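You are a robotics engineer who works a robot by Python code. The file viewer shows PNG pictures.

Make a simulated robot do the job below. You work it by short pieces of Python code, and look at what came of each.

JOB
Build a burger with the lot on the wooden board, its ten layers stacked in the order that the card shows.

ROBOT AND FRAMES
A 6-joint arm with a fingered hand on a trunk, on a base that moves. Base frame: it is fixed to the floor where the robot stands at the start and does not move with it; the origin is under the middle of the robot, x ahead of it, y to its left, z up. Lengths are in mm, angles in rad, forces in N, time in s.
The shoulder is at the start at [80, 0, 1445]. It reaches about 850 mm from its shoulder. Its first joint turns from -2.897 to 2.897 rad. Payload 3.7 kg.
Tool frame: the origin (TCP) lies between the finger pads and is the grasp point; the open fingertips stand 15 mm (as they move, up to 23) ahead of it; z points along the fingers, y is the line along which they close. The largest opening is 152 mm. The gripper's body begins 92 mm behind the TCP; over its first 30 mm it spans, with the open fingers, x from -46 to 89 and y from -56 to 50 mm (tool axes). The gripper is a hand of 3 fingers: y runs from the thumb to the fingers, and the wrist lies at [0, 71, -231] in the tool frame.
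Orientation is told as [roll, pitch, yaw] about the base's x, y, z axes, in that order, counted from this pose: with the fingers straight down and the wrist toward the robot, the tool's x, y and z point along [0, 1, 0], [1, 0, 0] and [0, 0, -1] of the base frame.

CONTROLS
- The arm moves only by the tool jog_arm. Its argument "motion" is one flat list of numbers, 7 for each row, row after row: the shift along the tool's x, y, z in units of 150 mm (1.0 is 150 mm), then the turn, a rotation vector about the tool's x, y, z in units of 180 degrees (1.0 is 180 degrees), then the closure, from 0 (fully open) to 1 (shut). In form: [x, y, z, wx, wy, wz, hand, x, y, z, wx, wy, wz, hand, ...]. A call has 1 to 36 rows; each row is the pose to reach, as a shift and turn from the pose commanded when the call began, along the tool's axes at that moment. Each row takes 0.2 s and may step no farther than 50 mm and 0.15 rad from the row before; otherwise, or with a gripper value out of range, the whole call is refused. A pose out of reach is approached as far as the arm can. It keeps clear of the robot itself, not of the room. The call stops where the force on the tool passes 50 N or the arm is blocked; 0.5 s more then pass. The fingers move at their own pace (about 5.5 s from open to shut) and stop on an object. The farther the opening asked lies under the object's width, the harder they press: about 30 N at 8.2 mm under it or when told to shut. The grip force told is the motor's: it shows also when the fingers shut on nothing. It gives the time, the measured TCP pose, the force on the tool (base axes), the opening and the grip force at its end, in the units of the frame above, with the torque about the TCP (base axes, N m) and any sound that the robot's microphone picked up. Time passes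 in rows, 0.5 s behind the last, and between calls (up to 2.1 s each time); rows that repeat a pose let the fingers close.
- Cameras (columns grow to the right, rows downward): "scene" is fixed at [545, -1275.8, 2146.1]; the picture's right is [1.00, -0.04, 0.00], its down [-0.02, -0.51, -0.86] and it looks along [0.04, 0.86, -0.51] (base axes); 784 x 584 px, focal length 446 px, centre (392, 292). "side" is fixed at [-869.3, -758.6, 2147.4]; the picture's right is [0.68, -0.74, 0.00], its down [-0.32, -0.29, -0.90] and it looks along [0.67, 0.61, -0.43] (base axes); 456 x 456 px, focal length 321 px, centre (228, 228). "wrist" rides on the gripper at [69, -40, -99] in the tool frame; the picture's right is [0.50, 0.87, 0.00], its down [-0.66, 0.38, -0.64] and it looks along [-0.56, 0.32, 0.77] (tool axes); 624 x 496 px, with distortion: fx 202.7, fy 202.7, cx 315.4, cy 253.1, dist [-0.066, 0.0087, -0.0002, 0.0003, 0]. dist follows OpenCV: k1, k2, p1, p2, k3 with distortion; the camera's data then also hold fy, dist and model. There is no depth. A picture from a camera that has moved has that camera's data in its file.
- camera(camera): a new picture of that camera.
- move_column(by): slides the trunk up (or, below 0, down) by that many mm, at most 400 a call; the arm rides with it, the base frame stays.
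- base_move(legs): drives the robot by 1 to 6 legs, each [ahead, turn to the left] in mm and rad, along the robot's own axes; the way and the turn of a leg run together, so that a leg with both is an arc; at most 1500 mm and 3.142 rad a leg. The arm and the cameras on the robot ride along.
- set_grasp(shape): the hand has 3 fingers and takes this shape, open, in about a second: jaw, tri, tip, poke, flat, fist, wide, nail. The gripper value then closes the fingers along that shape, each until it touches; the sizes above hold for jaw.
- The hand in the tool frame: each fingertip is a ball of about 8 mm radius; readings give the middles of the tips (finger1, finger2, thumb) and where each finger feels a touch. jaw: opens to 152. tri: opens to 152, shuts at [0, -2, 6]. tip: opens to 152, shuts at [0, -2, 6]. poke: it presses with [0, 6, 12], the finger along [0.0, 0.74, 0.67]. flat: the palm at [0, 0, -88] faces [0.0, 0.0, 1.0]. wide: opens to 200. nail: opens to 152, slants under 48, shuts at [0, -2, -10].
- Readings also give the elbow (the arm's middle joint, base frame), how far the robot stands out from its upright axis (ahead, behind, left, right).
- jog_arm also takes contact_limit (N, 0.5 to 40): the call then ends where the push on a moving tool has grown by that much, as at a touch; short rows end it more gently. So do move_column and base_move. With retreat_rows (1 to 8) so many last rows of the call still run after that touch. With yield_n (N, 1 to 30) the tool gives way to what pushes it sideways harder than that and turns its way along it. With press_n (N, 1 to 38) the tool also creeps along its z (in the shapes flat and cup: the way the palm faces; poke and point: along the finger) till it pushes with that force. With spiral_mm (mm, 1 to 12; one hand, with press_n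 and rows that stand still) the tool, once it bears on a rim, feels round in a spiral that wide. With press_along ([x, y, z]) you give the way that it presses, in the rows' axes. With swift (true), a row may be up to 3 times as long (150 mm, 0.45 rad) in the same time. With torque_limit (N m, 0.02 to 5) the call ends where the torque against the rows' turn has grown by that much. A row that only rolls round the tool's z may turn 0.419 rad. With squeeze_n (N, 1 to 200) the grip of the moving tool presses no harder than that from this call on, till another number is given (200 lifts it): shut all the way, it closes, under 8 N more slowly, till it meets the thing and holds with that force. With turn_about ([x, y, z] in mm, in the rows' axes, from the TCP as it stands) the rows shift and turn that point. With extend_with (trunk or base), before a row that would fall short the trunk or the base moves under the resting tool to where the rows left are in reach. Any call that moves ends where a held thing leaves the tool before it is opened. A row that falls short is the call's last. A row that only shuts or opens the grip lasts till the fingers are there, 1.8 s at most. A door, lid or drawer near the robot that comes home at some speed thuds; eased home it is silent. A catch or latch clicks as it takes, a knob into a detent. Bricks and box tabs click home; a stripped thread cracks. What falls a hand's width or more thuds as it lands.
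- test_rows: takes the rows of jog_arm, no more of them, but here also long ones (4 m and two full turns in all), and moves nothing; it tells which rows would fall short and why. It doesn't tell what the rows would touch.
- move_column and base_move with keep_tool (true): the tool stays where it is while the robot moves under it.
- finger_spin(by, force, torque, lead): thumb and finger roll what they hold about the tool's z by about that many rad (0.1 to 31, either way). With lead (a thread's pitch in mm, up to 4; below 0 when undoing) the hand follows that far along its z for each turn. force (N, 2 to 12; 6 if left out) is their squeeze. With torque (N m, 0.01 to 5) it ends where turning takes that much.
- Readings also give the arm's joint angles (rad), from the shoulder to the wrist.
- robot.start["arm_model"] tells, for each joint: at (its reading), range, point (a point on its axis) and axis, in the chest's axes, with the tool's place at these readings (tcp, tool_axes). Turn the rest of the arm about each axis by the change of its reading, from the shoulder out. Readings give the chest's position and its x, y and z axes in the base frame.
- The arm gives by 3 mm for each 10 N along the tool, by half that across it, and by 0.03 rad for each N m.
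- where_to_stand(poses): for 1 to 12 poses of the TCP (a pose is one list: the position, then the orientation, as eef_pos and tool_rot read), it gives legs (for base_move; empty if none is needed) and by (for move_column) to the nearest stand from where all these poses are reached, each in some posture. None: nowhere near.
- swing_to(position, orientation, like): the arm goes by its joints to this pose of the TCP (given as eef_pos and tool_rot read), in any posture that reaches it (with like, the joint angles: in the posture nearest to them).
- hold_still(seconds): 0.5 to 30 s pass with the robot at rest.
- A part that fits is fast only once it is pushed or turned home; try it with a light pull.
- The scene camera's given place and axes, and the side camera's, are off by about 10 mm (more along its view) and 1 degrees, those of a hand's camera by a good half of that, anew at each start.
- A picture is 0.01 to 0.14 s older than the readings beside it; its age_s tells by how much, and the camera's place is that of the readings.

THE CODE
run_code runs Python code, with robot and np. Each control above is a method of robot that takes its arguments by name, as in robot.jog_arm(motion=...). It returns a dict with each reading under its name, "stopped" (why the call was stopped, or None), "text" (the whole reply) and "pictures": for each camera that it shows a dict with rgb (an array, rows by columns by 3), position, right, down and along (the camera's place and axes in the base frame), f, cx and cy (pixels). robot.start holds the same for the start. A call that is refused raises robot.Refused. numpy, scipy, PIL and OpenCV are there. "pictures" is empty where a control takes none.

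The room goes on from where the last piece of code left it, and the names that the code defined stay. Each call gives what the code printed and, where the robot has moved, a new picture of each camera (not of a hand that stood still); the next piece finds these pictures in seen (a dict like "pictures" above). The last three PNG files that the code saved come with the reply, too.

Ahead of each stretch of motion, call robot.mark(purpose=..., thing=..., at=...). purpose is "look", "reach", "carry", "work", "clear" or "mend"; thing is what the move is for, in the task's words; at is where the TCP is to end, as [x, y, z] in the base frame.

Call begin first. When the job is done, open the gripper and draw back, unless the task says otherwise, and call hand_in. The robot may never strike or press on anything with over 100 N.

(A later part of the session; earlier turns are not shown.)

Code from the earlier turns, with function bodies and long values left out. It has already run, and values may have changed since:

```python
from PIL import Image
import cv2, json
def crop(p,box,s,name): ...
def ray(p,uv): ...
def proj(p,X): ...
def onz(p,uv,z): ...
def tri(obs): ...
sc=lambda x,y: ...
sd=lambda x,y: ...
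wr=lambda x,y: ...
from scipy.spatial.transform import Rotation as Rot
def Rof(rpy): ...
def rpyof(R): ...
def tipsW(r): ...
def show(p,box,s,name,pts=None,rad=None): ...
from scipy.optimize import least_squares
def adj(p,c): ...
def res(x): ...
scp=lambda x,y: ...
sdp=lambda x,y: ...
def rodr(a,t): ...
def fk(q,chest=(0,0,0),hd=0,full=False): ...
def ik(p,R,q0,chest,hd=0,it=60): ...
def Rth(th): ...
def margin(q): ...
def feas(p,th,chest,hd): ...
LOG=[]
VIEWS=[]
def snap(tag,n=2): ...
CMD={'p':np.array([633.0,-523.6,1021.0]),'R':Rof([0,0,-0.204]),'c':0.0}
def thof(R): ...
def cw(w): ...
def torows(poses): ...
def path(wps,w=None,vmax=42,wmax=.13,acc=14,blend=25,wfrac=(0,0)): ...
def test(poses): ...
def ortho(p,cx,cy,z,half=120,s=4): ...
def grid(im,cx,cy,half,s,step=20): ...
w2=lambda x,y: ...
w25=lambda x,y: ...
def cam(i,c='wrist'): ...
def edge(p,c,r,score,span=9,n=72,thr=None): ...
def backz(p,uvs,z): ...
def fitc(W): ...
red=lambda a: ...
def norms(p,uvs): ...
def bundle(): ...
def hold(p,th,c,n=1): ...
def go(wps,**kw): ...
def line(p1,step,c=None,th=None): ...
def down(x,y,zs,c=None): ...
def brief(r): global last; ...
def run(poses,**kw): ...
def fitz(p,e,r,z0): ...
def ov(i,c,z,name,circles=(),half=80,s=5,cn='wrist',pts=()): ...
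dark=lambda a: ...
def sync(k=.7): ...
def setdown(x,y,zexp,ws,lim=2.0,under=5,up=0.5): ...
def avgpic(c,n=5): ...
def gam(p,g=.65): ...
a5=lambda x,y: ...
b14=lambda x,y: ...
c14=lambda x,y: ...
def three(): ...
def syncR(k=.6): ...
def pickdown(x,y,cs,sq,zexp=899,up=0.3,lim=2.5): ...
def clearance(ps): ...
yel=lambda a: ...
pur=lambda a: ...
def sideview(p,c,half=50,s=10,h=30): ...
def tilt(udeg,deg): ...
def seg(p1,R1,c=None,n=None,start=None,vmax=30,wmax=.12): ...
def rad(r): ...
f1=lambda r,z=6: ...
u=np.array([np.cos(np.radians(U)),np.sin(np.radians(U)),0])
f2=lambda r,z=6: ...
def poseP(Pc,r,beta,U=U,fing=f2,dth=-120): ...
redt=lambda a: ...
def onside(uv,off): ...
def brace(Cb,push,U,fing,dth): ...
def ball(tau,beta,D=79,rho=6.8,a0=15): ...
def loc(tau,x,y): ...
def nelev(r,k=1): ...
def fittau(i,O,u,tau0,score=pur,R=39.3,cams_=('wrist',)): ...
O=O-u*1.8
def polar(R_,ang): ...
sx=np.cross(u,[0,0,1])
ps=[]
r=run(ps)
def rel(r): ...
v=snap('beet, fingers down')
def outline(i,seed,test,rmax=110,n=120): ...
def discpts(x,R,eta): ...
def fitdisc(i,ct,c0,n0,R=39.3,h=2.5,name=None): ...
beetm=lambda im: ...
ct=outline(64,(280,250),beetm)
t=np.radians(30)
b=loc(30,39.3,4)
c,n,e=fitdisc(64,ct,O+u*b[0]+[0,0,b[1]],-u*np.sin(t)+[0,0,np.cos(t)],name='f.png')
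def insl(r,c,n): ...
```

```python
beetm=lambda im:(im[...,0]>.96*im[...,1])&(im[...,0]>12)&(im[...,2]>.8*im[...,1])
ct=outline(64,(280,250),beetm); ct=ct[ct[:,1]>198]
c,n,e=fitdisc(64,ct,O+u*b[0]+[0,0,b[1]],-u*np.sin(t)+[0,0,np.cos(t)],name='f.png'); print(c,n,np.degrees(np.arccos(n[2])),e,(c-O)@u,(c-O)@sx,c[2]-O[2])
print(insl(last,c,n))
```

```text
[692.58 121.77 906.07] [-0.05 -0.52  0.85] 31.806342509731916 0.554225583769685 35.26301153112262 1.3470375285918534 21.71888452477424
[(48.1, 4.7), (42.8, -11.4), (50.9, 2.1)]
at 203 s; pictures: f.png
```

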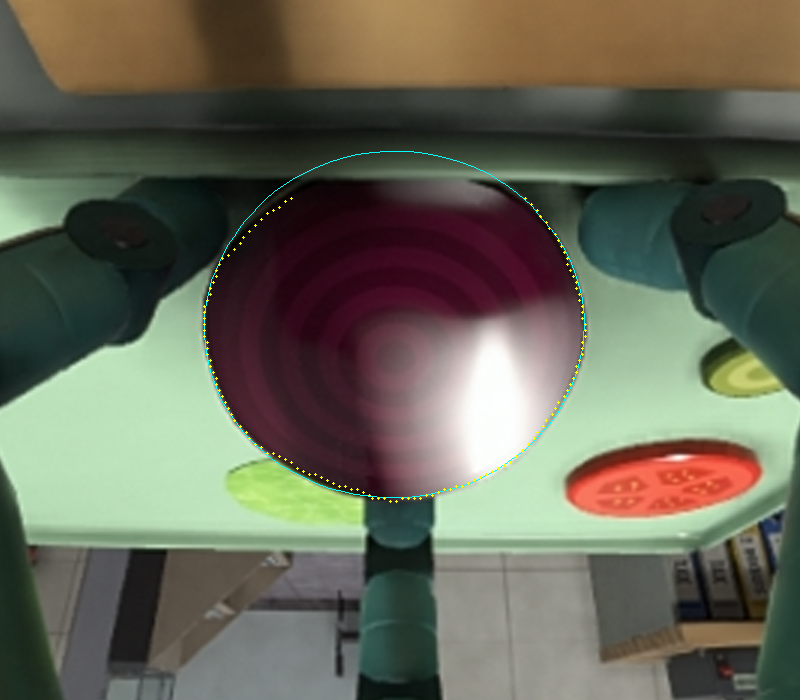

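```python
p=cam(64); Rt=Rof(last['tool_rot']); P=np.array(last['eef_pos'])
# rectify finger1's mid-plane
e=np.array([np.cos(np.radians(30)),np.sin(np.radians(30)),0]); s=8
rr,zz=np.meshgrid(np.arange(25,125,1/s),np.arange(-70,25,1/s))
Q=rr[...,None]*e+zz[...,None]*np.array([0,0,1.]); W=P+Q.reshape(-1,3)@Rt.T
uv=proj(p,W).reshape(rr.shape+(2,)).astype(np.float32)
im=cv2.remap(np.asarray(p['rgb']),uv[...,0],uv[...,1],cv2.INTER_CUBIC); im=(255*(im/255)**.6).astype(np.uint8)
for a in range(30,125,10): cv2.line(im,((a-25)*s,0),((a-25)*s,2000),(255,255,0),1); cv2.putText(im,str(a),((a-25)*s+2,12),0,.4,(255,0,0))
for a in range(-70,25,10): cv2.line(im,(0,(a+70)*s),(2000,(a+70)*s),(255,255,0),1); cv2.putText(im,str(a),(2,(a+70)*s+12),0,.4,(255,0,0))
cv2.circle(im,(int((47-25)*s),int(75.7*s)),8*s,(255,0,0),1)
Image.fromarray(im).save('f.png')
for L in LOG:
    if L.get('touch') and any(t is not None for t in L['touch']) and 60<L['width']<110 and L['t']<110:
        print(L['t'],L['width'],L['grip_force'],[None if t is None else (round(float(np.hypot(*t[:2])-np.hypot(*f[:2])),1),round(t[2]-f[2],1)) for t,f in zip(L['touch'],L['fingertips'])])
```

```text
11.4 98.3 4.7 [(-5.8, 0.3), (-7.1, 0.0), (-7.0, -2.8)]
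15.3 92.4 4.9 [(-6.7, 0.0), (-6.8, -1.3), (-5.4, -12.1)]
17.3 91.2 5.1 [(-3.7, 2.4), (-7.1, -0.5), (-4.5, -11.5)]
26.7 95.3 3.6 [(-6.0, -0.3), (-6.6, 0.6), (-5.1, 1.7)]
30.4 93.8 4.9 [(-6.4, 0.2), (-5.7, -1.3), (-6.1, 2.2)]
78.5 70.5 0.0 [(1.0, 10.2), (0.0, 9.5), None]
93.8 85.9 3.9 [(-1.5, 3.7), (-2.6, 6.8), (-5.4, 1.3)]
95.0 84.8 3.9 [(-6.4, 1.5), (-7.0, 1.5), (-7.3, 2.2)]
99.1 83.3 3.3 [(-6.9, 1.3), (-7.3, 1.3), (-6.6, 0.2)]
109.2 77.0 3.8 [(-6.1, 0.3), (-4.9, 0.8), (-6.8, -0.3)]
at 203 s; pictures: f.png
```

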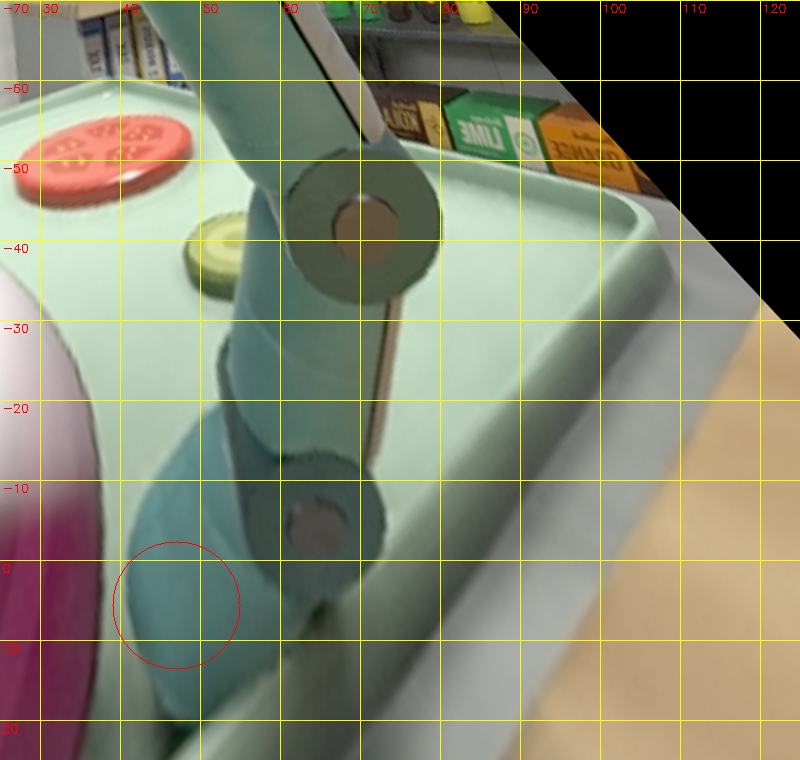

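```python
p0=CMD['p'].copy(); R=CMD['R']
ps=[(p0+u*d+[0,0,-.15*k],R,cw(68)) for k,d in enumerate((.4,1.0,1.5,1.8,1.8))]
robot.mark(purpose='reach',thing='beetroot',at=ps[-1][0].round(1).tolist())
r=run(ps,squeeze_n=3); print(rel(r))
def touches(L): return [None if t is None else (round(float(np.hypot(*t[:2])-np.hypot(*f[:2])),1),round(t[2]-f[2],1)) for t,f in zip(L.get('touch') or [None]*3,L['fingertips'])]
print(touches(r))
v=snap('beet closed 68'); i=len(VIEWS)-1
ct=outline(i,(280,250),beetm); ct=ct[ct[:,1]>198]
c,n,e=fitdisc(i,ct,c,n,name='f.png'); print(c,n,np.degrees(np.arccos(n[2])),e,(c-O)@u,(c-O)@sx,c[2]-O[2]); print(insl(last,c,n))
```

```text
{'stopped': None, 't': 204.2, 'eef_pos': [691.9, 117.3, 906.8], 'tool_rot': [-0.297, -0.171, 2.584], 'ft_force': [0.7, 0.0, 1.1], 'torque': [-0.05, 0.0, 0.0], 'width': 70.6, 'grip_force': 3.2, 'fingertips': [[37.6, 20.9, 5.7], [-37.4, 20.6, 5.4], [-0.8, -42.7, 5.7]], 'touch': [[31.3, 18.8, 3.3], [-36.9, 21.7, -5.2], [-0.6, -36.8, 4.5]], 'joint angles': [-0.651, -0.038, 0.0, 1.855, -0.326, -1.321, -2.005], 'chest position': [293.7, -30.9, 1449.6]}
rows 5 err [-0.6  -0.64 -1.44]
[(11.8, -36.0, 9.8), (72.8, 1.8, 31.7), (13.2, 38.3, 10.0)]
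[(-6.5, -2.4), (0.1, -10.6), (-5.9, -1.2)]
view 65 beet closed 68
[690.7  123.33 909.23] [-0.04 -0.55  0.83] 33.44407123787743 0.8084844510217553 36.70546954590113 -0.6226689417110524 24.87850304785013
[(45.8, 1.4), (33.9, -14.2), (47.8, 0.3)]
at 204 s; pictures: scene, wrist, side, f.png
```

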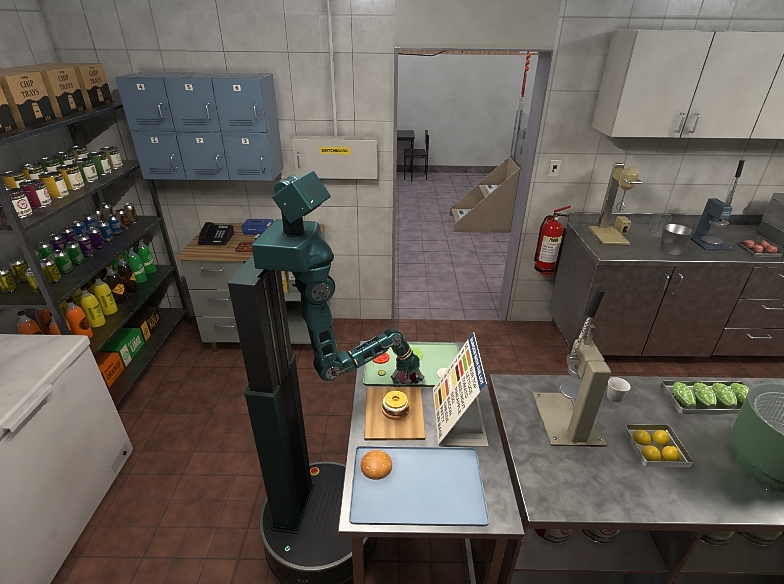

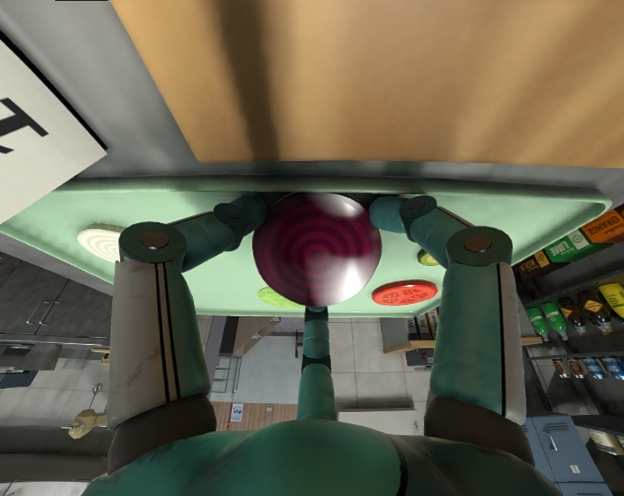

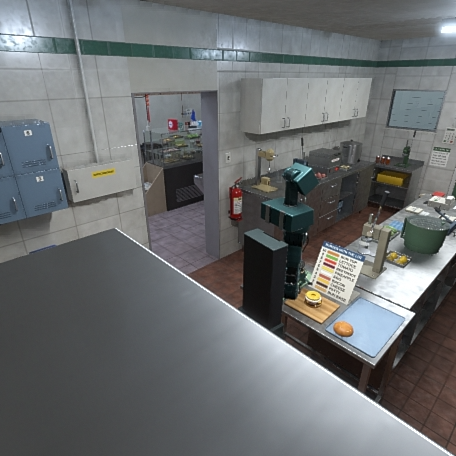

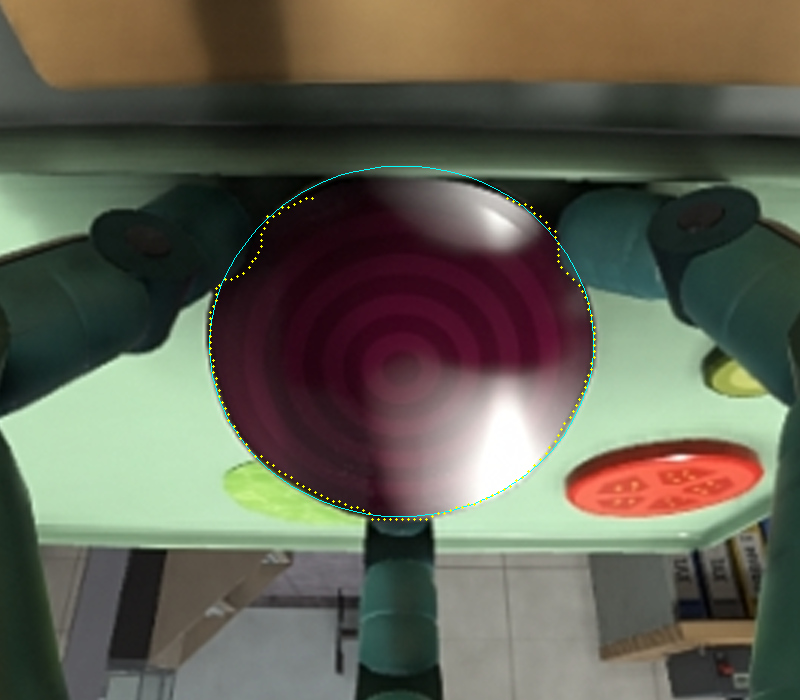

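```python
p0=CMD['p'].copy(); R=CMD['R']
ps=[(p0+[0,0,d],R,CMD['c']) for d in (1.5,4,8,13,18)]
robot.mark(purpose='carry',thing='beetroot',at=[633,-58,972])
r=run(ps); print(rel(r)); print(touches(r))
v=snap('beet lifted'); i=len(VIEWS)-1
ct=outline(i,(280,250),beetm); ct=ct[(ct[:,1]>228)|(abs(ct[:,0]-316)<40)]
c,n,e=fitdisc(i,ct,c+[0,0,18],n,name='f.png'); print(c,n,np.degrees(np.arccos(n[2])),e,(c-O)@u,(c-O)@sx,c[2]-O[2]); print(insl(last,c,n))
```

```text
{'stopped': None, 't': 205.7, 'eef_pos': [691.9, 117.1, 926.1], 'tool_rot': [-0.297, -0.171, 2.584], 'ft_force': [0.0, -0.2, 0.6], 'torque': [0.01, 0.0, -0.01], 'width': 70.1, 'grip_force': 2.2, 'fingertips': [[37.6, 20.9, 5.7], [-37.4, 20.6, 5.4], [-0.8, -42.7, 5.7]], 'touch': [[30.8, 18.3, 5.2], [-37.7, 21.1, -5.6], [-0.6, -36.8, 5.2]], 'joint angles': [-0.649, -0.031, 0.0, 1.918, -0.319, -1.386, -2.03], 'chest position': [293.8, -30.7, 1449.6]}
rows 5 err [-0.6  -0.84 -0.14]
[(11.6, -36.0, 29.1), (72.6, 1.8, 51.0), (13.0, 38.3, 29.3)]
[(-7.2, -0.5), (0.5, -11.0), (-5.9, -0.5)]
view 66 beet lifted
[690.23 123.85 928.09] [-0.05 -0.58  0.81] 35.41919603835945 49.1435357715684 37.20032066633053 -1.1163727495117095 43.742624845601654
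[(45.5, 3.5), (33.1, -14.7), (48.4, 1.5)]
at 206 s; pictures: scene, wrist, side, f.png
```

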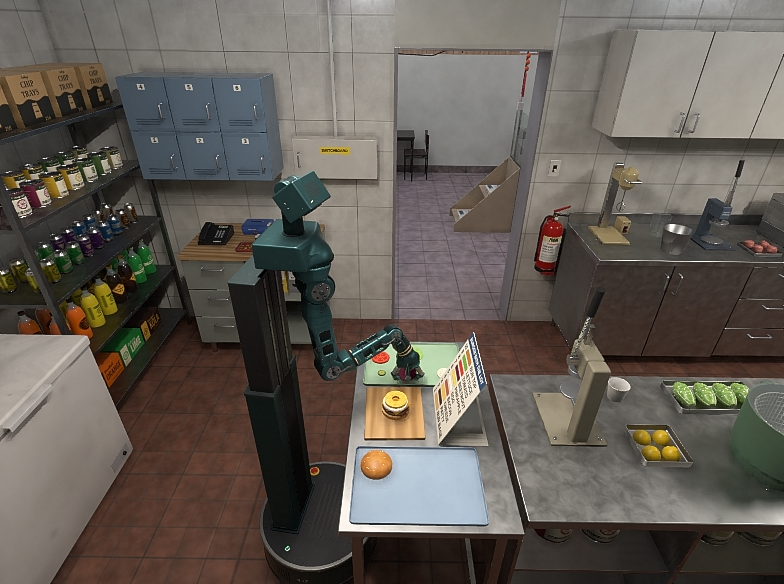

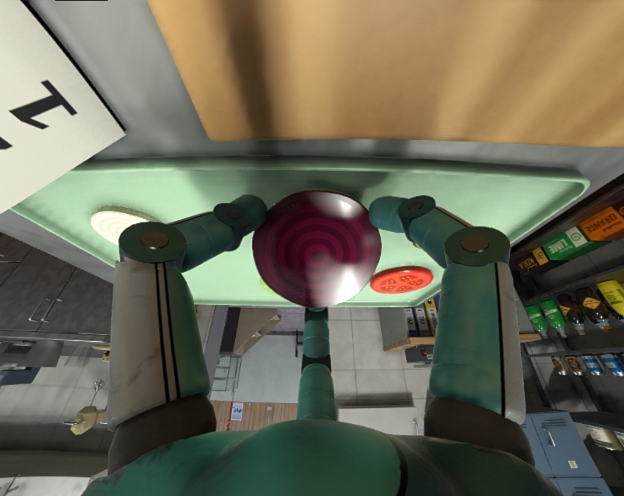

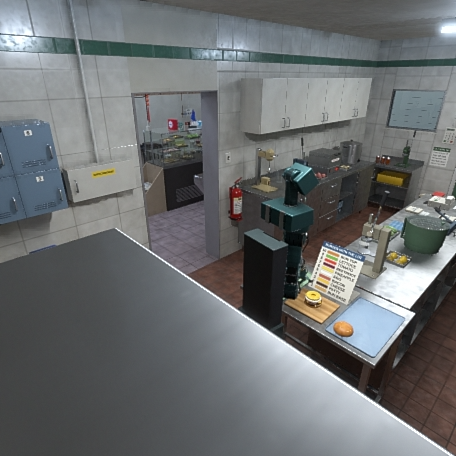

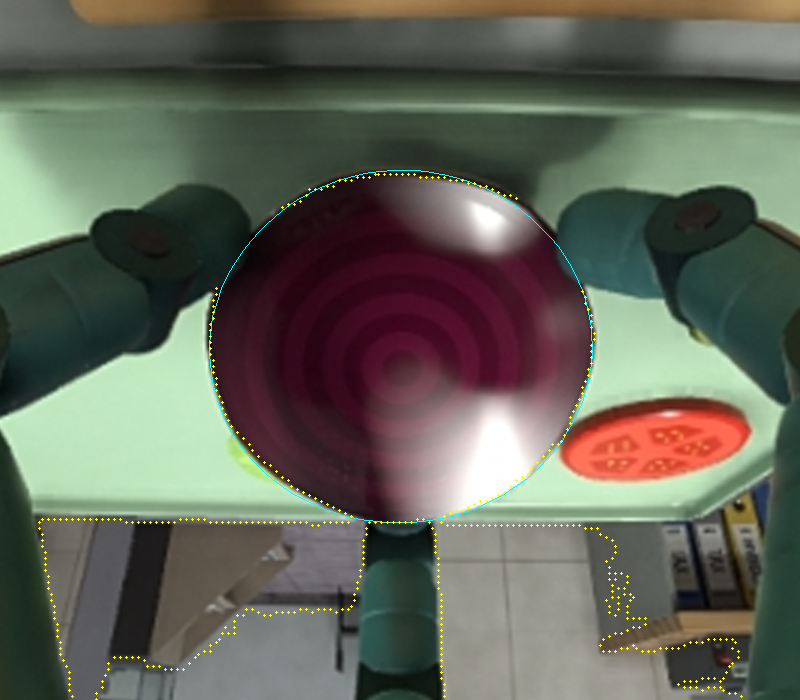

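```python
Rt=Rof(last['tool_rot']); cT=Rt.T@(c-np.array(last['eef_pos'])); nT=Rt.T@n; print(cT,nT)
def tpath(wps,Rend,cpt,rfrac=(0.1,.9),vmax=36,acc=11,blend=35,c=None):
    """the tool point cpt runs through wps while the hand turns to Rend"""
    R0_=CMD['R']; A=np.array([CMD['p']+R0_@cpt]+[list(a) for a in wps],float); pts=[A[0]]
    for i in range(1,len(A)-1):
        a,b,d=A[i-1],A[i],A[i+1]; l1=np.linalg.norm(b-a); l2=np.linalg.norm(d-b)
        p0=b+(a-b)/l1*min(blend,l1*.5); p1=b+(d-b)/l2*min(blend,l2*.5)
        for t in np.linspace(0,1,12): pts.append((1-t)**2*p0+2*t*(1-t)*b+t*t*p1)
    pts.append(A[-1]); pts=np.array(pts); s=np.r_[0,np.cumsum(np.linalg.norm(np.diff(pts,axis=0),axis=1))]; L=s[-1]
    rv=Rot.from_matrix(Rend@R0_.T).as_rotvec(); vmax=min(vmax,.135*L*(rfrac[1]-rfrac[0])/max(np.linalg.norm(rv),1e-6)); n=1
    while True:
        i=np.arange(n); v=np.minimum(vmax,acc*np.minimum(i+.7,n-i-.3))
        if v.sum()>=L: break
        n+=1
    out=[]
    for a in np.cumsum(v)/v.sum()*L:
        q=np.array([np.interp(a,s,pts[:,j]) for j in range(3)]); f=np.clip((a/L-rfrac[0])/(rfrac[1]-rfrac[0]),0,1); R=Rot.from_rotvec(rv*f).as_matrix()@R0_
        out.append((q-R@cpt,R,CMD['c'] if c is None else c))
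    return out
for th in (-35,-45):
    Rend=tilt(th+120,13)@Rth(th); print(Rend@nT)
    ps=tpath([[682,95,990],[633,-58,992],[633,-58,974]],Rend,cT,rfrac=(.1,.85)); t=test(ps); print(len(ps),clearance(ps),ps[-1][0])
    if 'every row is in reach' in t['text']: break
for p,R,_ in ps: print(p.round(0),[(p+R@np.array(t)).round(0).tolist() for t in last['fingertips']])
```

```text
[-4.96  5.25  0.36] [ 0.25 -0.12 -0.96]
[-0.03 -0.05  1.  ]
test: every row is in reach
fingertips at the last pose, as now bent (base frame): [[595.0, -84.0, 975.0], [638.0, -25.0, 961.0], [669.0, -90.0, 975.0]]
10 (30.7, 0, 15) [634.48 -64.82 975.9 ]
[692. 115. 933.] [[654.0, 98.0, 920.0], [695.0, 157.0, 942.0], [728.0, 95.0, 920.0]]
[689. 108. 948.] [[651.0, 91.0, 935.0], [693.0, 149.0, 957.0], [726.0, 88.0, 936.0]]
[685.  94. 972.] [[647.0, 76.0, 961.0], [689.0, 136.0, 977.0], [721.0, 73.0, 961.0]]
[677.  67. 988.] [[639.0, 48.0, 980.0], [681.0, 110.0, 989.0], [713.0, 45.0, 980.0]]
[667.  35. 991.] [[628.0, 16.0, 984.0], [671.0, 78.0, 987.0], [702.0, 12.0, 984.0]]
[657.   4. 992.] [[618.0, -16.0, 988.0], [661.0, 46.0, 984.0], [692.0, -20.0, 988.0]]
[646. -27. 993.] [[608.0, -47.0, 991.0], [651.0, 13.0, 980.0], [682.0, -52.0, 991.0]]
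[638. -53. 992.] [[599.0, -73.0, 992.0], [643.0, -13.0, 977.0], [674.0, -78.0, 991.0]]
[634. -65. 983.] [[596.0, -84.0, 982.0], [639.0, -25.0, 968.0], [670.0, -89.0, 982.0]]
[634. -65. 976.] [[596.0, -84.0, 975.0], [639.0, -25.0, 961.0], [670.0, -89.0, 975.0]]
at 206 s; pictures: scene, wrist, side
```

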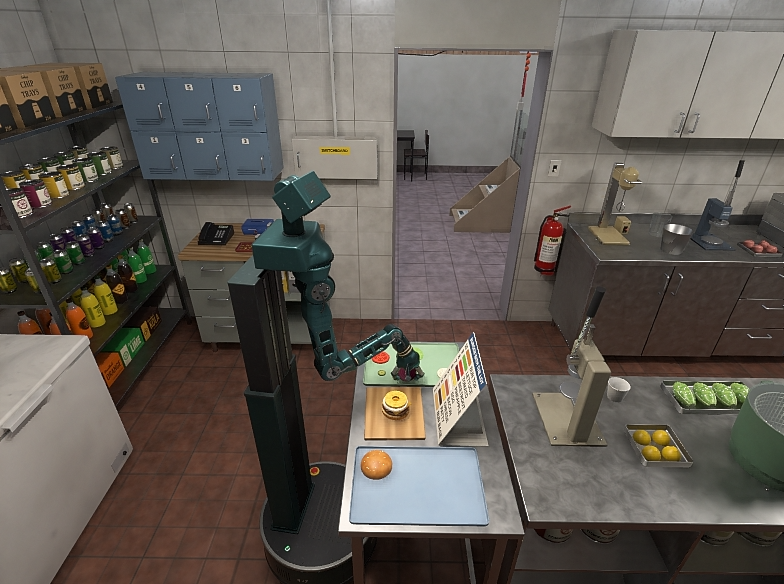

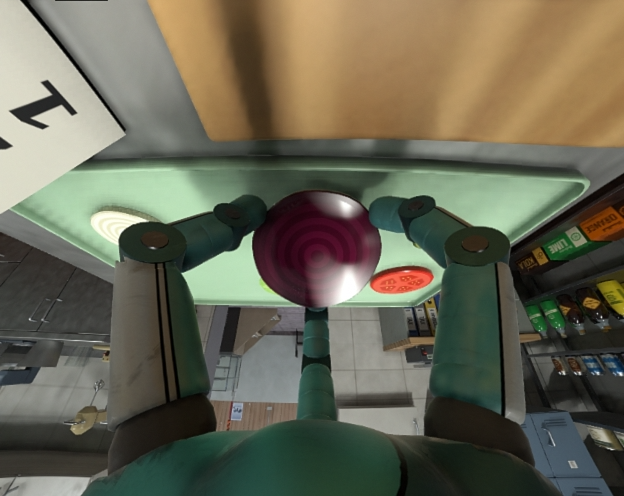

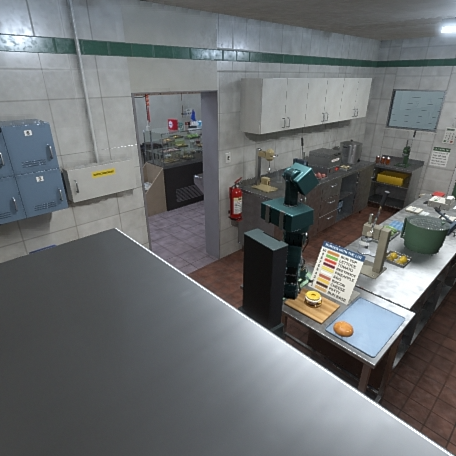

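```python
ps=tpath([[684,92,996],[633,-59.5,997],[633,-59.5,982]],Rth(-37),np.zeros(3),rfrac=(.1,.85),vmax=32,acc=9); t=test(ps); print(len(ps),clearance(ps))
assert 'every row is in reach' in t['text']
robot.mark(purpose='carry',thing='beetroot',at=[633,-59.5,971])
r=run(ps); print(touches(r))
v=snap('beet over stack'); i=len(VIEWS)-1
Image.fromarray(v['wrist']['rgb'][130:370,170:460]).resize((1160,960),Image.BICUBIC).save('w.png')
ov(i,(633,-58),956.5,'o.png',circles=[(633,-57.5,42.5)]);
```

```text
test: every row is in reach
fingertips at the last pose, as now bent (base frame): [[593.0, -76.0, 976.0], [638.0, -17.0, 976.0], [667.0, -85.0, 976.0]]
11 (30.4, 0, 15)
{'stopped': None, 't': 208.4, 'eef_pos': [632.1, -58.5, 983.1], 'tool_rot': [0.002, 0.001, 2.494], 'ft_force': [0.4, 0.6, 0.1], 'torque': [0.0, 0.02, 0.0], 'width': 69.4, 'grip_force': 3.1, 'fingertips': [[37.6, 20.9, 5.7], [-37.4, 20.6, 5.4], [-0.8, -42.7, 5.7]], 'touch': [[31.1, 19.3, 4.6], [-37.1, 20.4, -5.7], [-0.6, -37.5, 4.4]], 'joint angles': [-0.347, -0.208, 0.0, 2.321, -0.478, -1.58, -2.489], 'chest position': [293.9, -30.7, 1449.6]}
rows 11 err [-0.9  1.   1.1]
[(-6.4, -1.1), (-0.4, -11.1), (-5.2, -1.3)]
view 67 beet over stack
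at 208 s; pictures: scene, wrist, side, w.png, o.png
```

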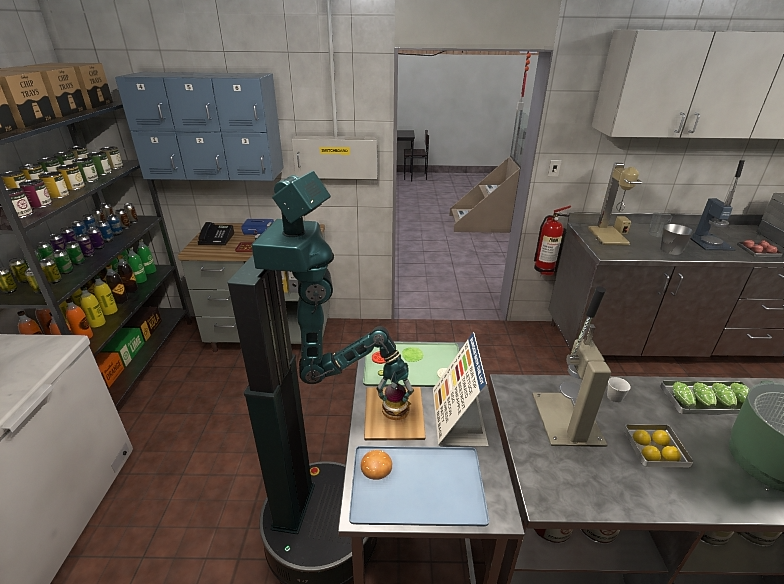

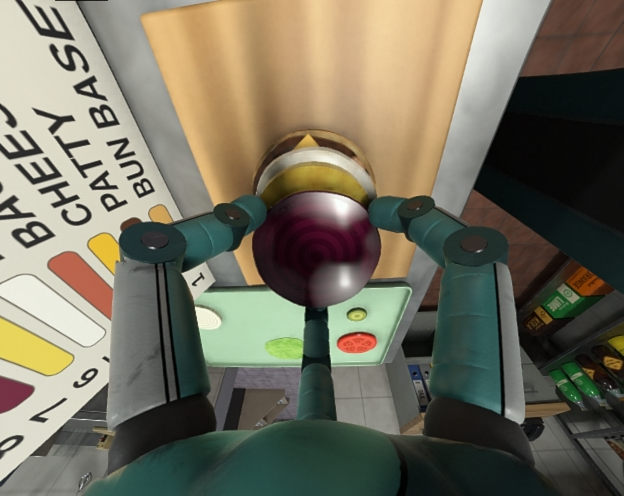

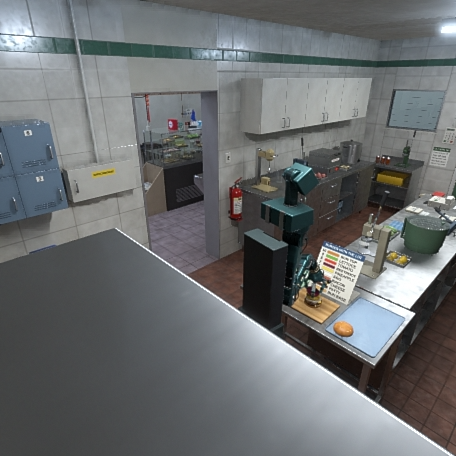

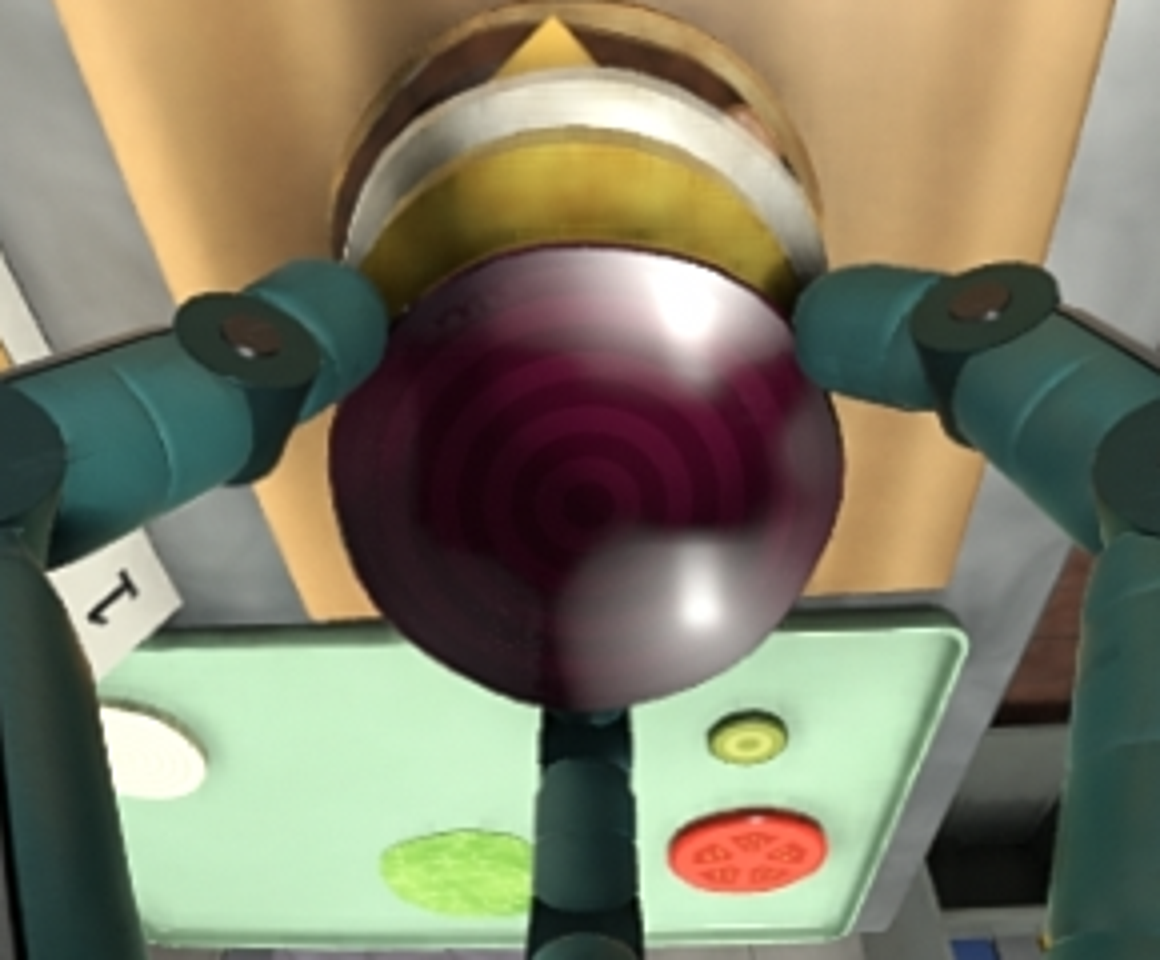

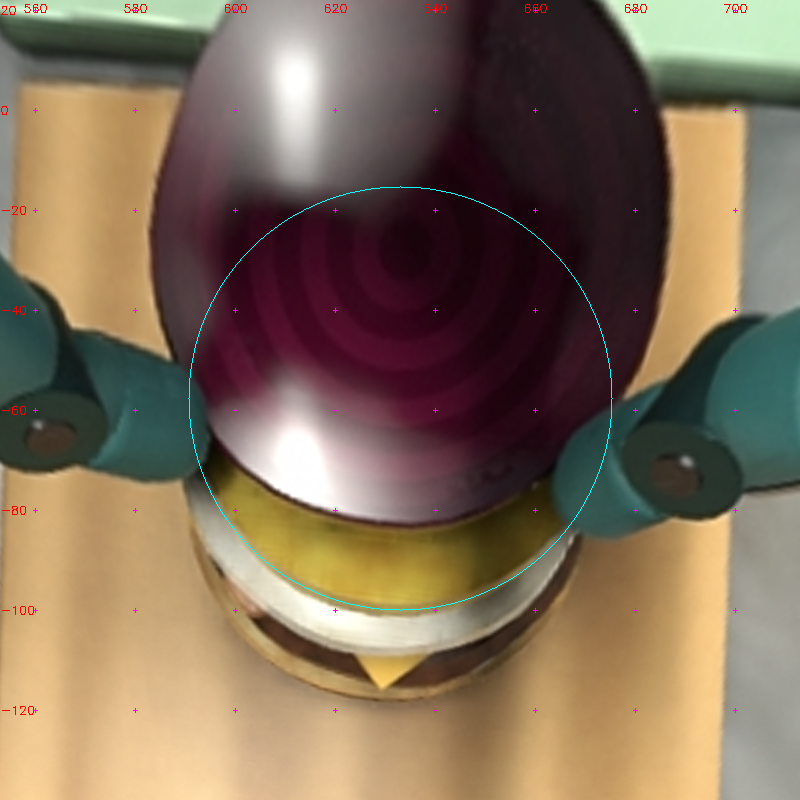

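```python
robot.mark(purpose='carry',thing='beetroot',at=[633,-59.5,971])
r=setdown(632.8,-59.7,971,[75,80,85,91],lim=1.8,under=4,up=0.8); print(touches(r))
v=snap('beet set'); i=len(VIEWS)-1
Image.fromarray(v['wrist']['rgb'][130:370,170:460]).resize((1160,960),Image.BICUBIC).save('w.png')
ov(i,(633,-58),963.5,'o.png',circles=[(633,-58,39.3)]);
```

```text
{'stopped': None, 't': 212.3, 'eef_pos': [633.6, -60.2, 970.1], 'tool_rot': [0.002, 0.001, 2.494], 'ft_force': [0.3, -0.1, -0.3], 'torque': [0.0, 0.0, 0.02], 'width': 89.6, 'grip_force': 0.0, 'fingertips': [[45.9, 27.1, 5.5], [-48.1, 27.5, 5.7], [-0.2, -51.7, 6.6]], 'joint angles': [-0.344, -0.222, 0.0, 2.283, -0.476, -1.531, -2.466], 'a touch in row 7; it went on from row 8': '', 'chest position': [293.7, -30.7, 1449.6]}
rows 11 err [ 0.8  -0.5   3.03]
[None, None, None]
view 68 beet set
at 212 s; pictures: scene, wrist, side, w.png, o.png
```

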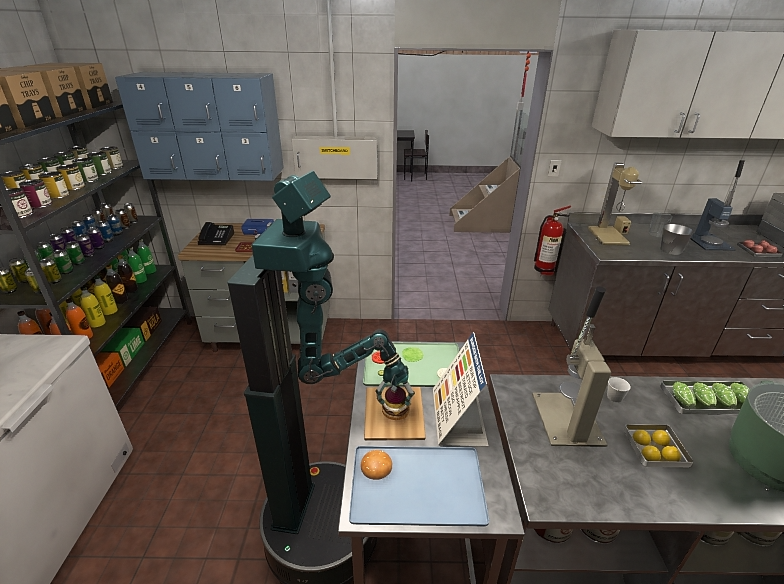

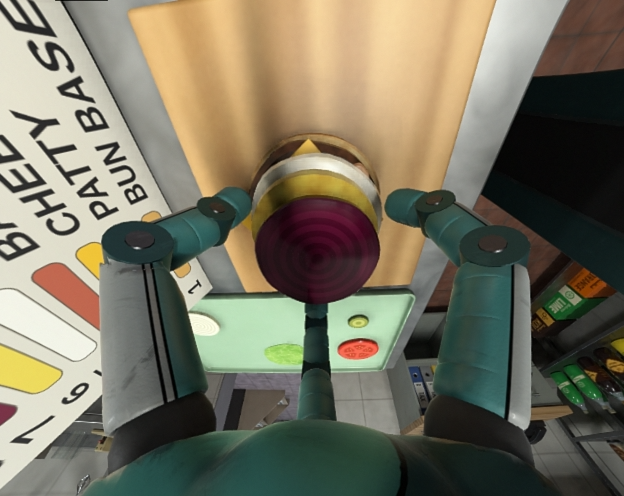

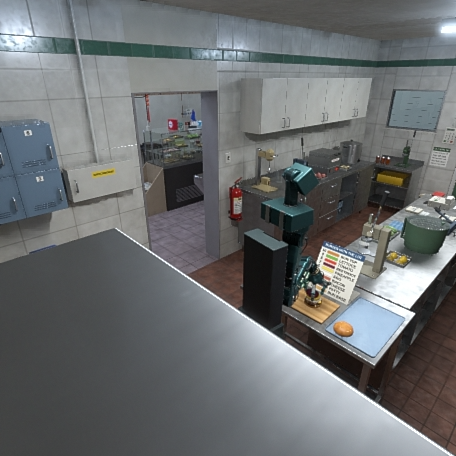

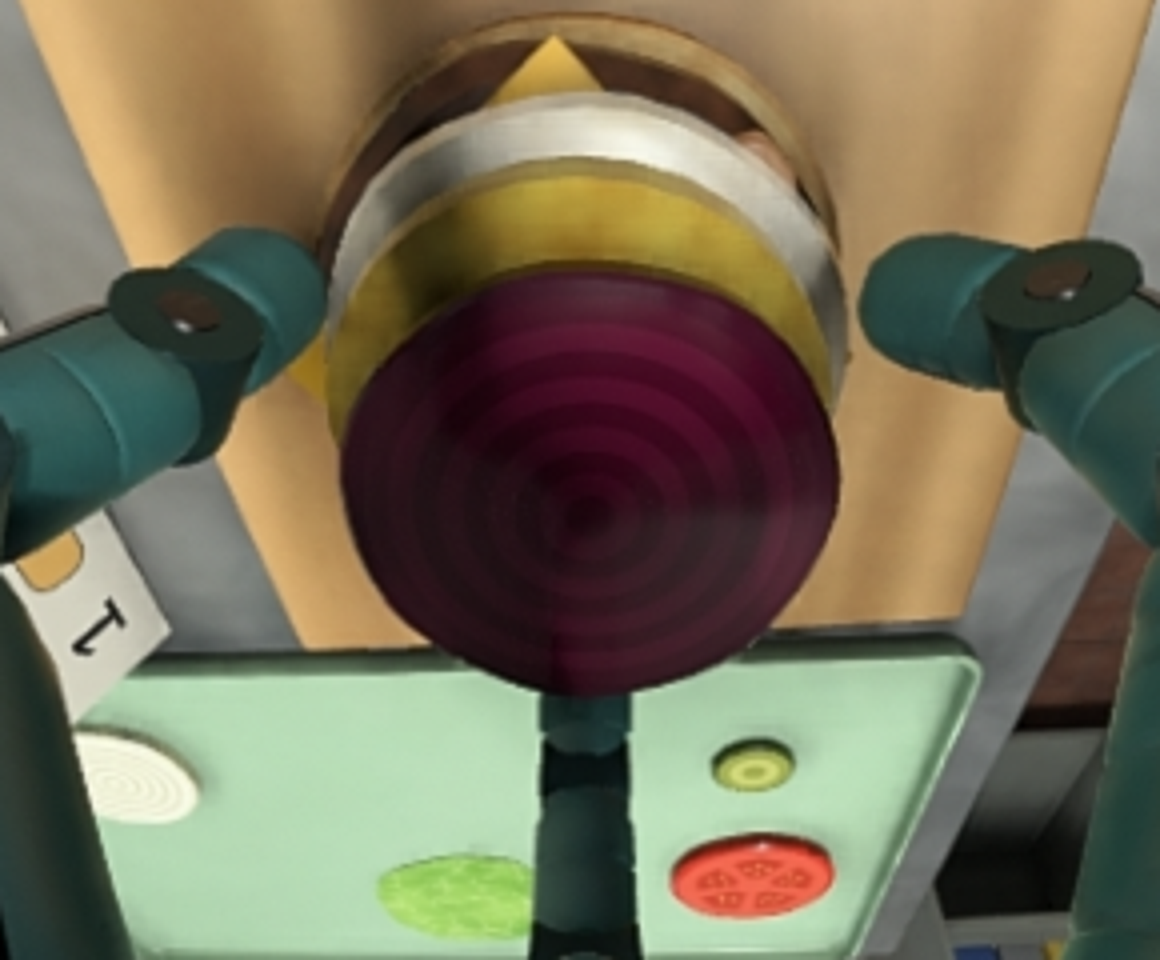

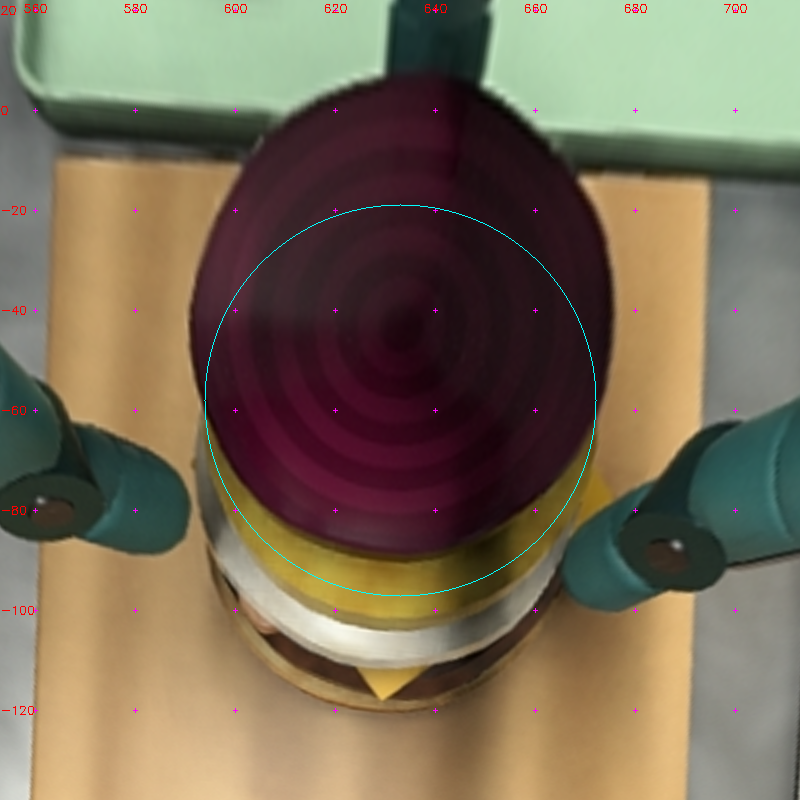

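```python
CMD['p']=np.array([633.2,-60,970.0])
robot.mark(purpose='clear',thing='beetroot',at=[633,-60,970])
r=run([(CMD['p'],CMD['R'],cw(w)) for w in (96,102)])
v=snap('beet flat?'); i=len(VIEWS)-1
a=ov(i,(633,-58),963.5,None,circles=[(633,-58,39.3)]); b=ov(i,(633,-58),955.5,None,circles=[(633,-57.5,42.5)]); Image.fromarray(np.hstack([a,b])).save('o.png')
```

```text
{'stopped': None, 't': 213.3, 'eef_pos': [633.6, -60.2, 970.2], 'tool_rot': [0.002, 0.001, 2.494], 'ft_force': [-0.6, -0.3, -0.2], 'mean force': [0.09, -0.3, -0.12], 'torque': [-0.03, 0.0, -0.02], 'width': 99.9, 'grip_force': 0.2, 'fingertips': [[50.8, 29.3, 6.2], [-50.8, 28.7, 6.0], [0.0, -59.0, 6.1]], 'joint angles': [-0.342, -0.222, 0.0, 2.283, -0.476, -1.531, -2.466], 'chest position': [293.7, -30.7, 1449.6]}
rows 2 err [ 0.4 -0.2  0.2]
view 69 beet flat?
at 213 s; pictures: scene, wrist, side, o.png
```

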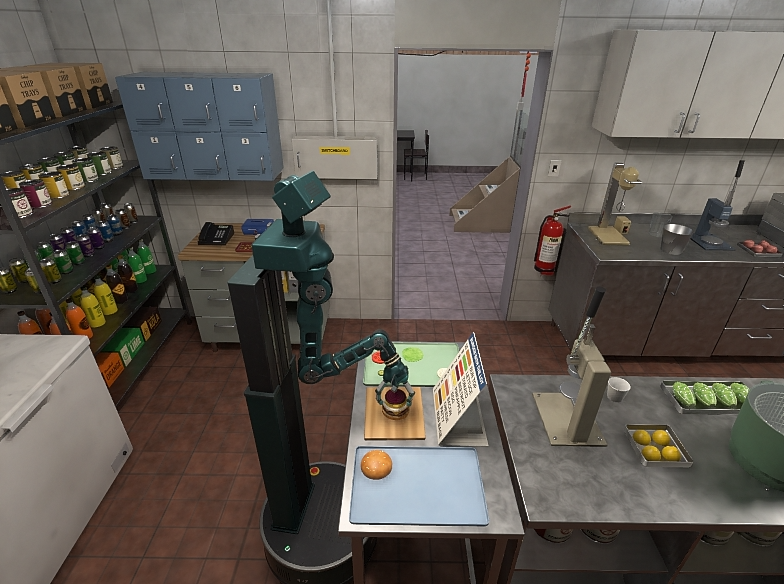

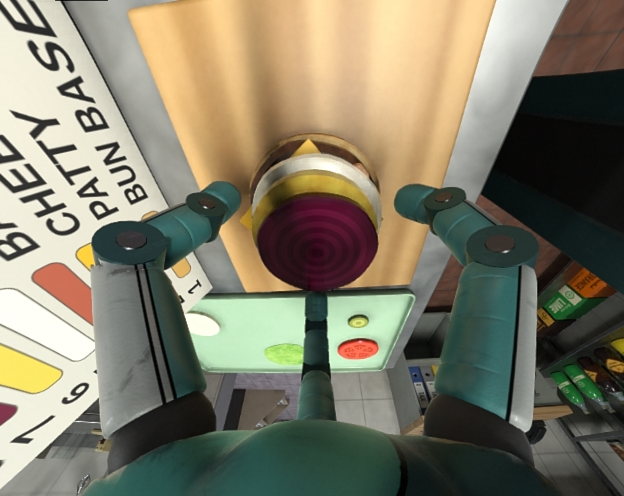

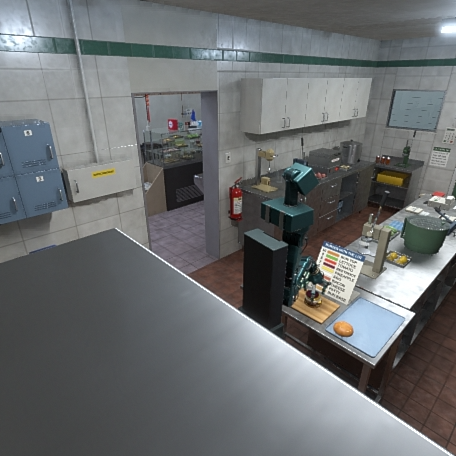

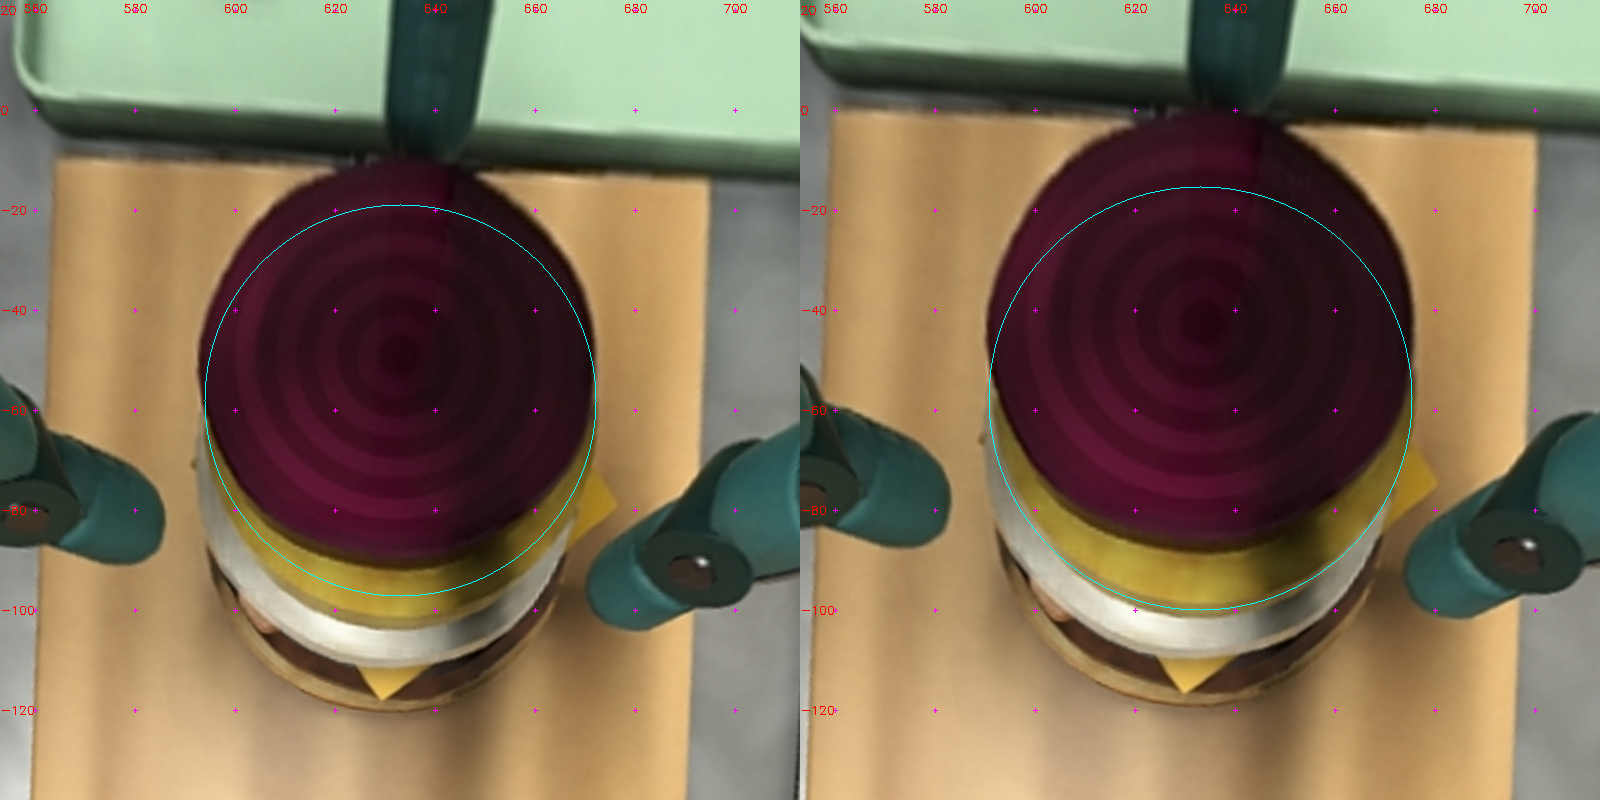

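```python
for L in LOG:
    if 160<L['t']<204:
        T=tipsW(L); d=T[1]-O; Rz=Rof(L['tool_rot'])[:,2]
        print(L['t'],L['eef_pos'],'w',L['width'],'F',L['ft_force'],'f2 a,s,z',round(d@u,1),round(d@sx,1),round(d[2],1),'R',round(np.hypot(d@u,d[2]),1),'beta',round(np.degrees(np.arcsin(-Rz@u)),1),touches(L))
for i in range(50,len(VIEWS)): print(i,VIEWS[i]['tag'],VIEWS[i]['r']['t'])
ov(69,(660,200),891,'o.png',circles=[(586.5,267.5,39.5),(587,166,17),(731,281,48)],half=200,s=2.5);
```

```text
161.0 [700.7, 112.7, 916.9] w 81.3 F [-1.0, 0.0, -0.2] f2 a,s,z 74.0 10.6 21.5 R 77.1 beta 6.7 [None, None, None]
161.9 [700.6, 112.6, 916.7] w 144.1 F [0.0, 0.5, -0.5] f2 a,s,z 107.9 9.9 15.6 R 109.1 beta 6.7 [None, None, None]
164.4 [700.4, 113.3, 908.6] w 151.2 F [0.4, -0.7, 1.1] f2 a,s,z 110.0 10.4 8.4 R 110.3 beta 6.8 [None, (-0.7, 7.0), None]
167.2 [696.9, 93.6, 907.3] w 151.2 F [0.1, 1.5, 1.3] f2 a,s,z 93.0 8.7 7.1 R 93.3 beta 6.8 [None, (-6.2, 2.3), None]
169.1 [700.2, 88.7, 919.2] w 151.2 F [-0.7, 2.1, 0.6] f2 a,s,z 86.6 10.6 24.1 R 89.9 beta 3.3 [None, (-6.5, 2.2), None]
171.2 [700.0, 87.1, 918.5] w 134.0 F [-0.1, -0.3, 0.1] f2 a,s,z 75.8 10.5 23.2 R 79.3 beta 3.4 [None, None, None]
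172.1 [700.0, 87.0, 918.5] w 149.3 F [0.1, 0.0, -0.5] f2 a,s,z 84.1 10.6 22.1 R 87.0 beta 3.4 [None, None, None]
174.0 [729.6, 130.4, 911.5] w 151.1 F [0.1, -0.1, 0.2] f2 a,s,z 123.3 70.0 26.6 R 126.1 beta -0.7 [None, None, None]
175.9 [734.1, 131.4, 912.0] w 124.3 F [-0.1, 0.2, -0.6] f2 a,s,z 109.8 69.4 25.6 R 112.8 beta -0.7 [None, None, None]
177.8 [747.3, 149.4, 915.1] w 145.6 F [-0.8, 0.1, -0.7] f2 a,s,z 147.7 47.5 30.6 R 150.8 beta -4.4 [None, None, None]
178.8 [746.7, 149.1, 913.8] w 145.6 F [-0.7, -0.7, 1.8] f2 a,s,z 147.3 47.0 29.3 R 150.2 beta -4.4 [(-3.3, 6.3), None, None]
181.3 [747.2, 148.6, 914.2] w 125.5 F [0.1, -0.8, 0.0] f2 a,s,z 136.0 47.8 28.2 R 138.9 beta -4.4 [None, None, None]
184.0 [684.9, 135.4, 901.2] w 83.8 F [1.3, -0.1, 0.4] f2 a,s,z 98.6 -6.8 10.8 R 99.1 beta 0.2 [None, None, None]
185.3 [692.8, 108.0, 916.7] w 83.7 F [1.0, -0.3, 0.1] f2 a,s,z 70.6 2.7 20.4 R 73.5 beta 6.9 [None, None, None]
186.2 [692.8, 109.0, 918.1] w 144.9 F [-0.8, -0.2, -0.4] f2 a,s,z 103.9 2.8 17.1 R 105.3 beta 6.9 [None, None, None]
189.9 [688.9, 91.6, 908.8] w 152.1 F [-0.1, -0.4, 0.0] f2 a,s,z 89.3 0.2 8.2 R 89.7 beta 6.9 [None, (-6.9, 3.8), None]
193.5 [689.5, 110.2, 987.5] w 152.1 F [0.0, 2.1, 0.3] f2 a,s,z 78.6 -0.9 39.8 R 88.1 beta 44.9 [None, (-3.3, 7.0), None]
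195.0 [690.4, 105.8, 1005.4] w 152.1 F [0.5, 0.6, 1.5] f2 a,s,z 68.1 0.6 52.5 R 86.0 beta 50.2 [None, (-4.0, 6.5), None]
197.9 [688.6, 94.1, 967.0] w 115.8 F [-0.2, 0.8, 0.0] f2 a,s,z 57.2 -1.0 38.8 R 69.1 beta 35.5 [None, None, None]
201.7 [690.2, 113.0, 919.8] w 79.6 F [0.0, -0.2, 0.1] f2 a,s,z 74.8 -1.3 36.2 R 83.1 beta -8.0 [None, None, None]
202.8 [693.2, 116.8, 908.2] w 79.7 F [0.6, 0.6, 0.8] f2 a,s,z 77.6 2.8 34.6 R 85.0 beta -19.7 [(8.9, -2.0), (-5.4, -6.2), None]
50 beet at rim 159.8
51 straight finger 164.4
52 pushed to rim 167.2
53 edge up 169.1
54 closing 1 171.2
55 offset close 2 175.9
56 pinned close 181.3
57 beet at rim 2 184.0
58 braced 189.9
59 rolled 193.5
60 rolled 2 195.0
61 ladder 197.9
62 ladder 2 201.7
63 beet leaning, before last rows 201.7
64 beet, fingers down 202.8
65 beet closed 68 204.2
66 beet lifted 205.7
67 beet over stack 208.4
68 beet set 212.3
69 beet flat? 213.3
at 213 s; pictures: o.png
```

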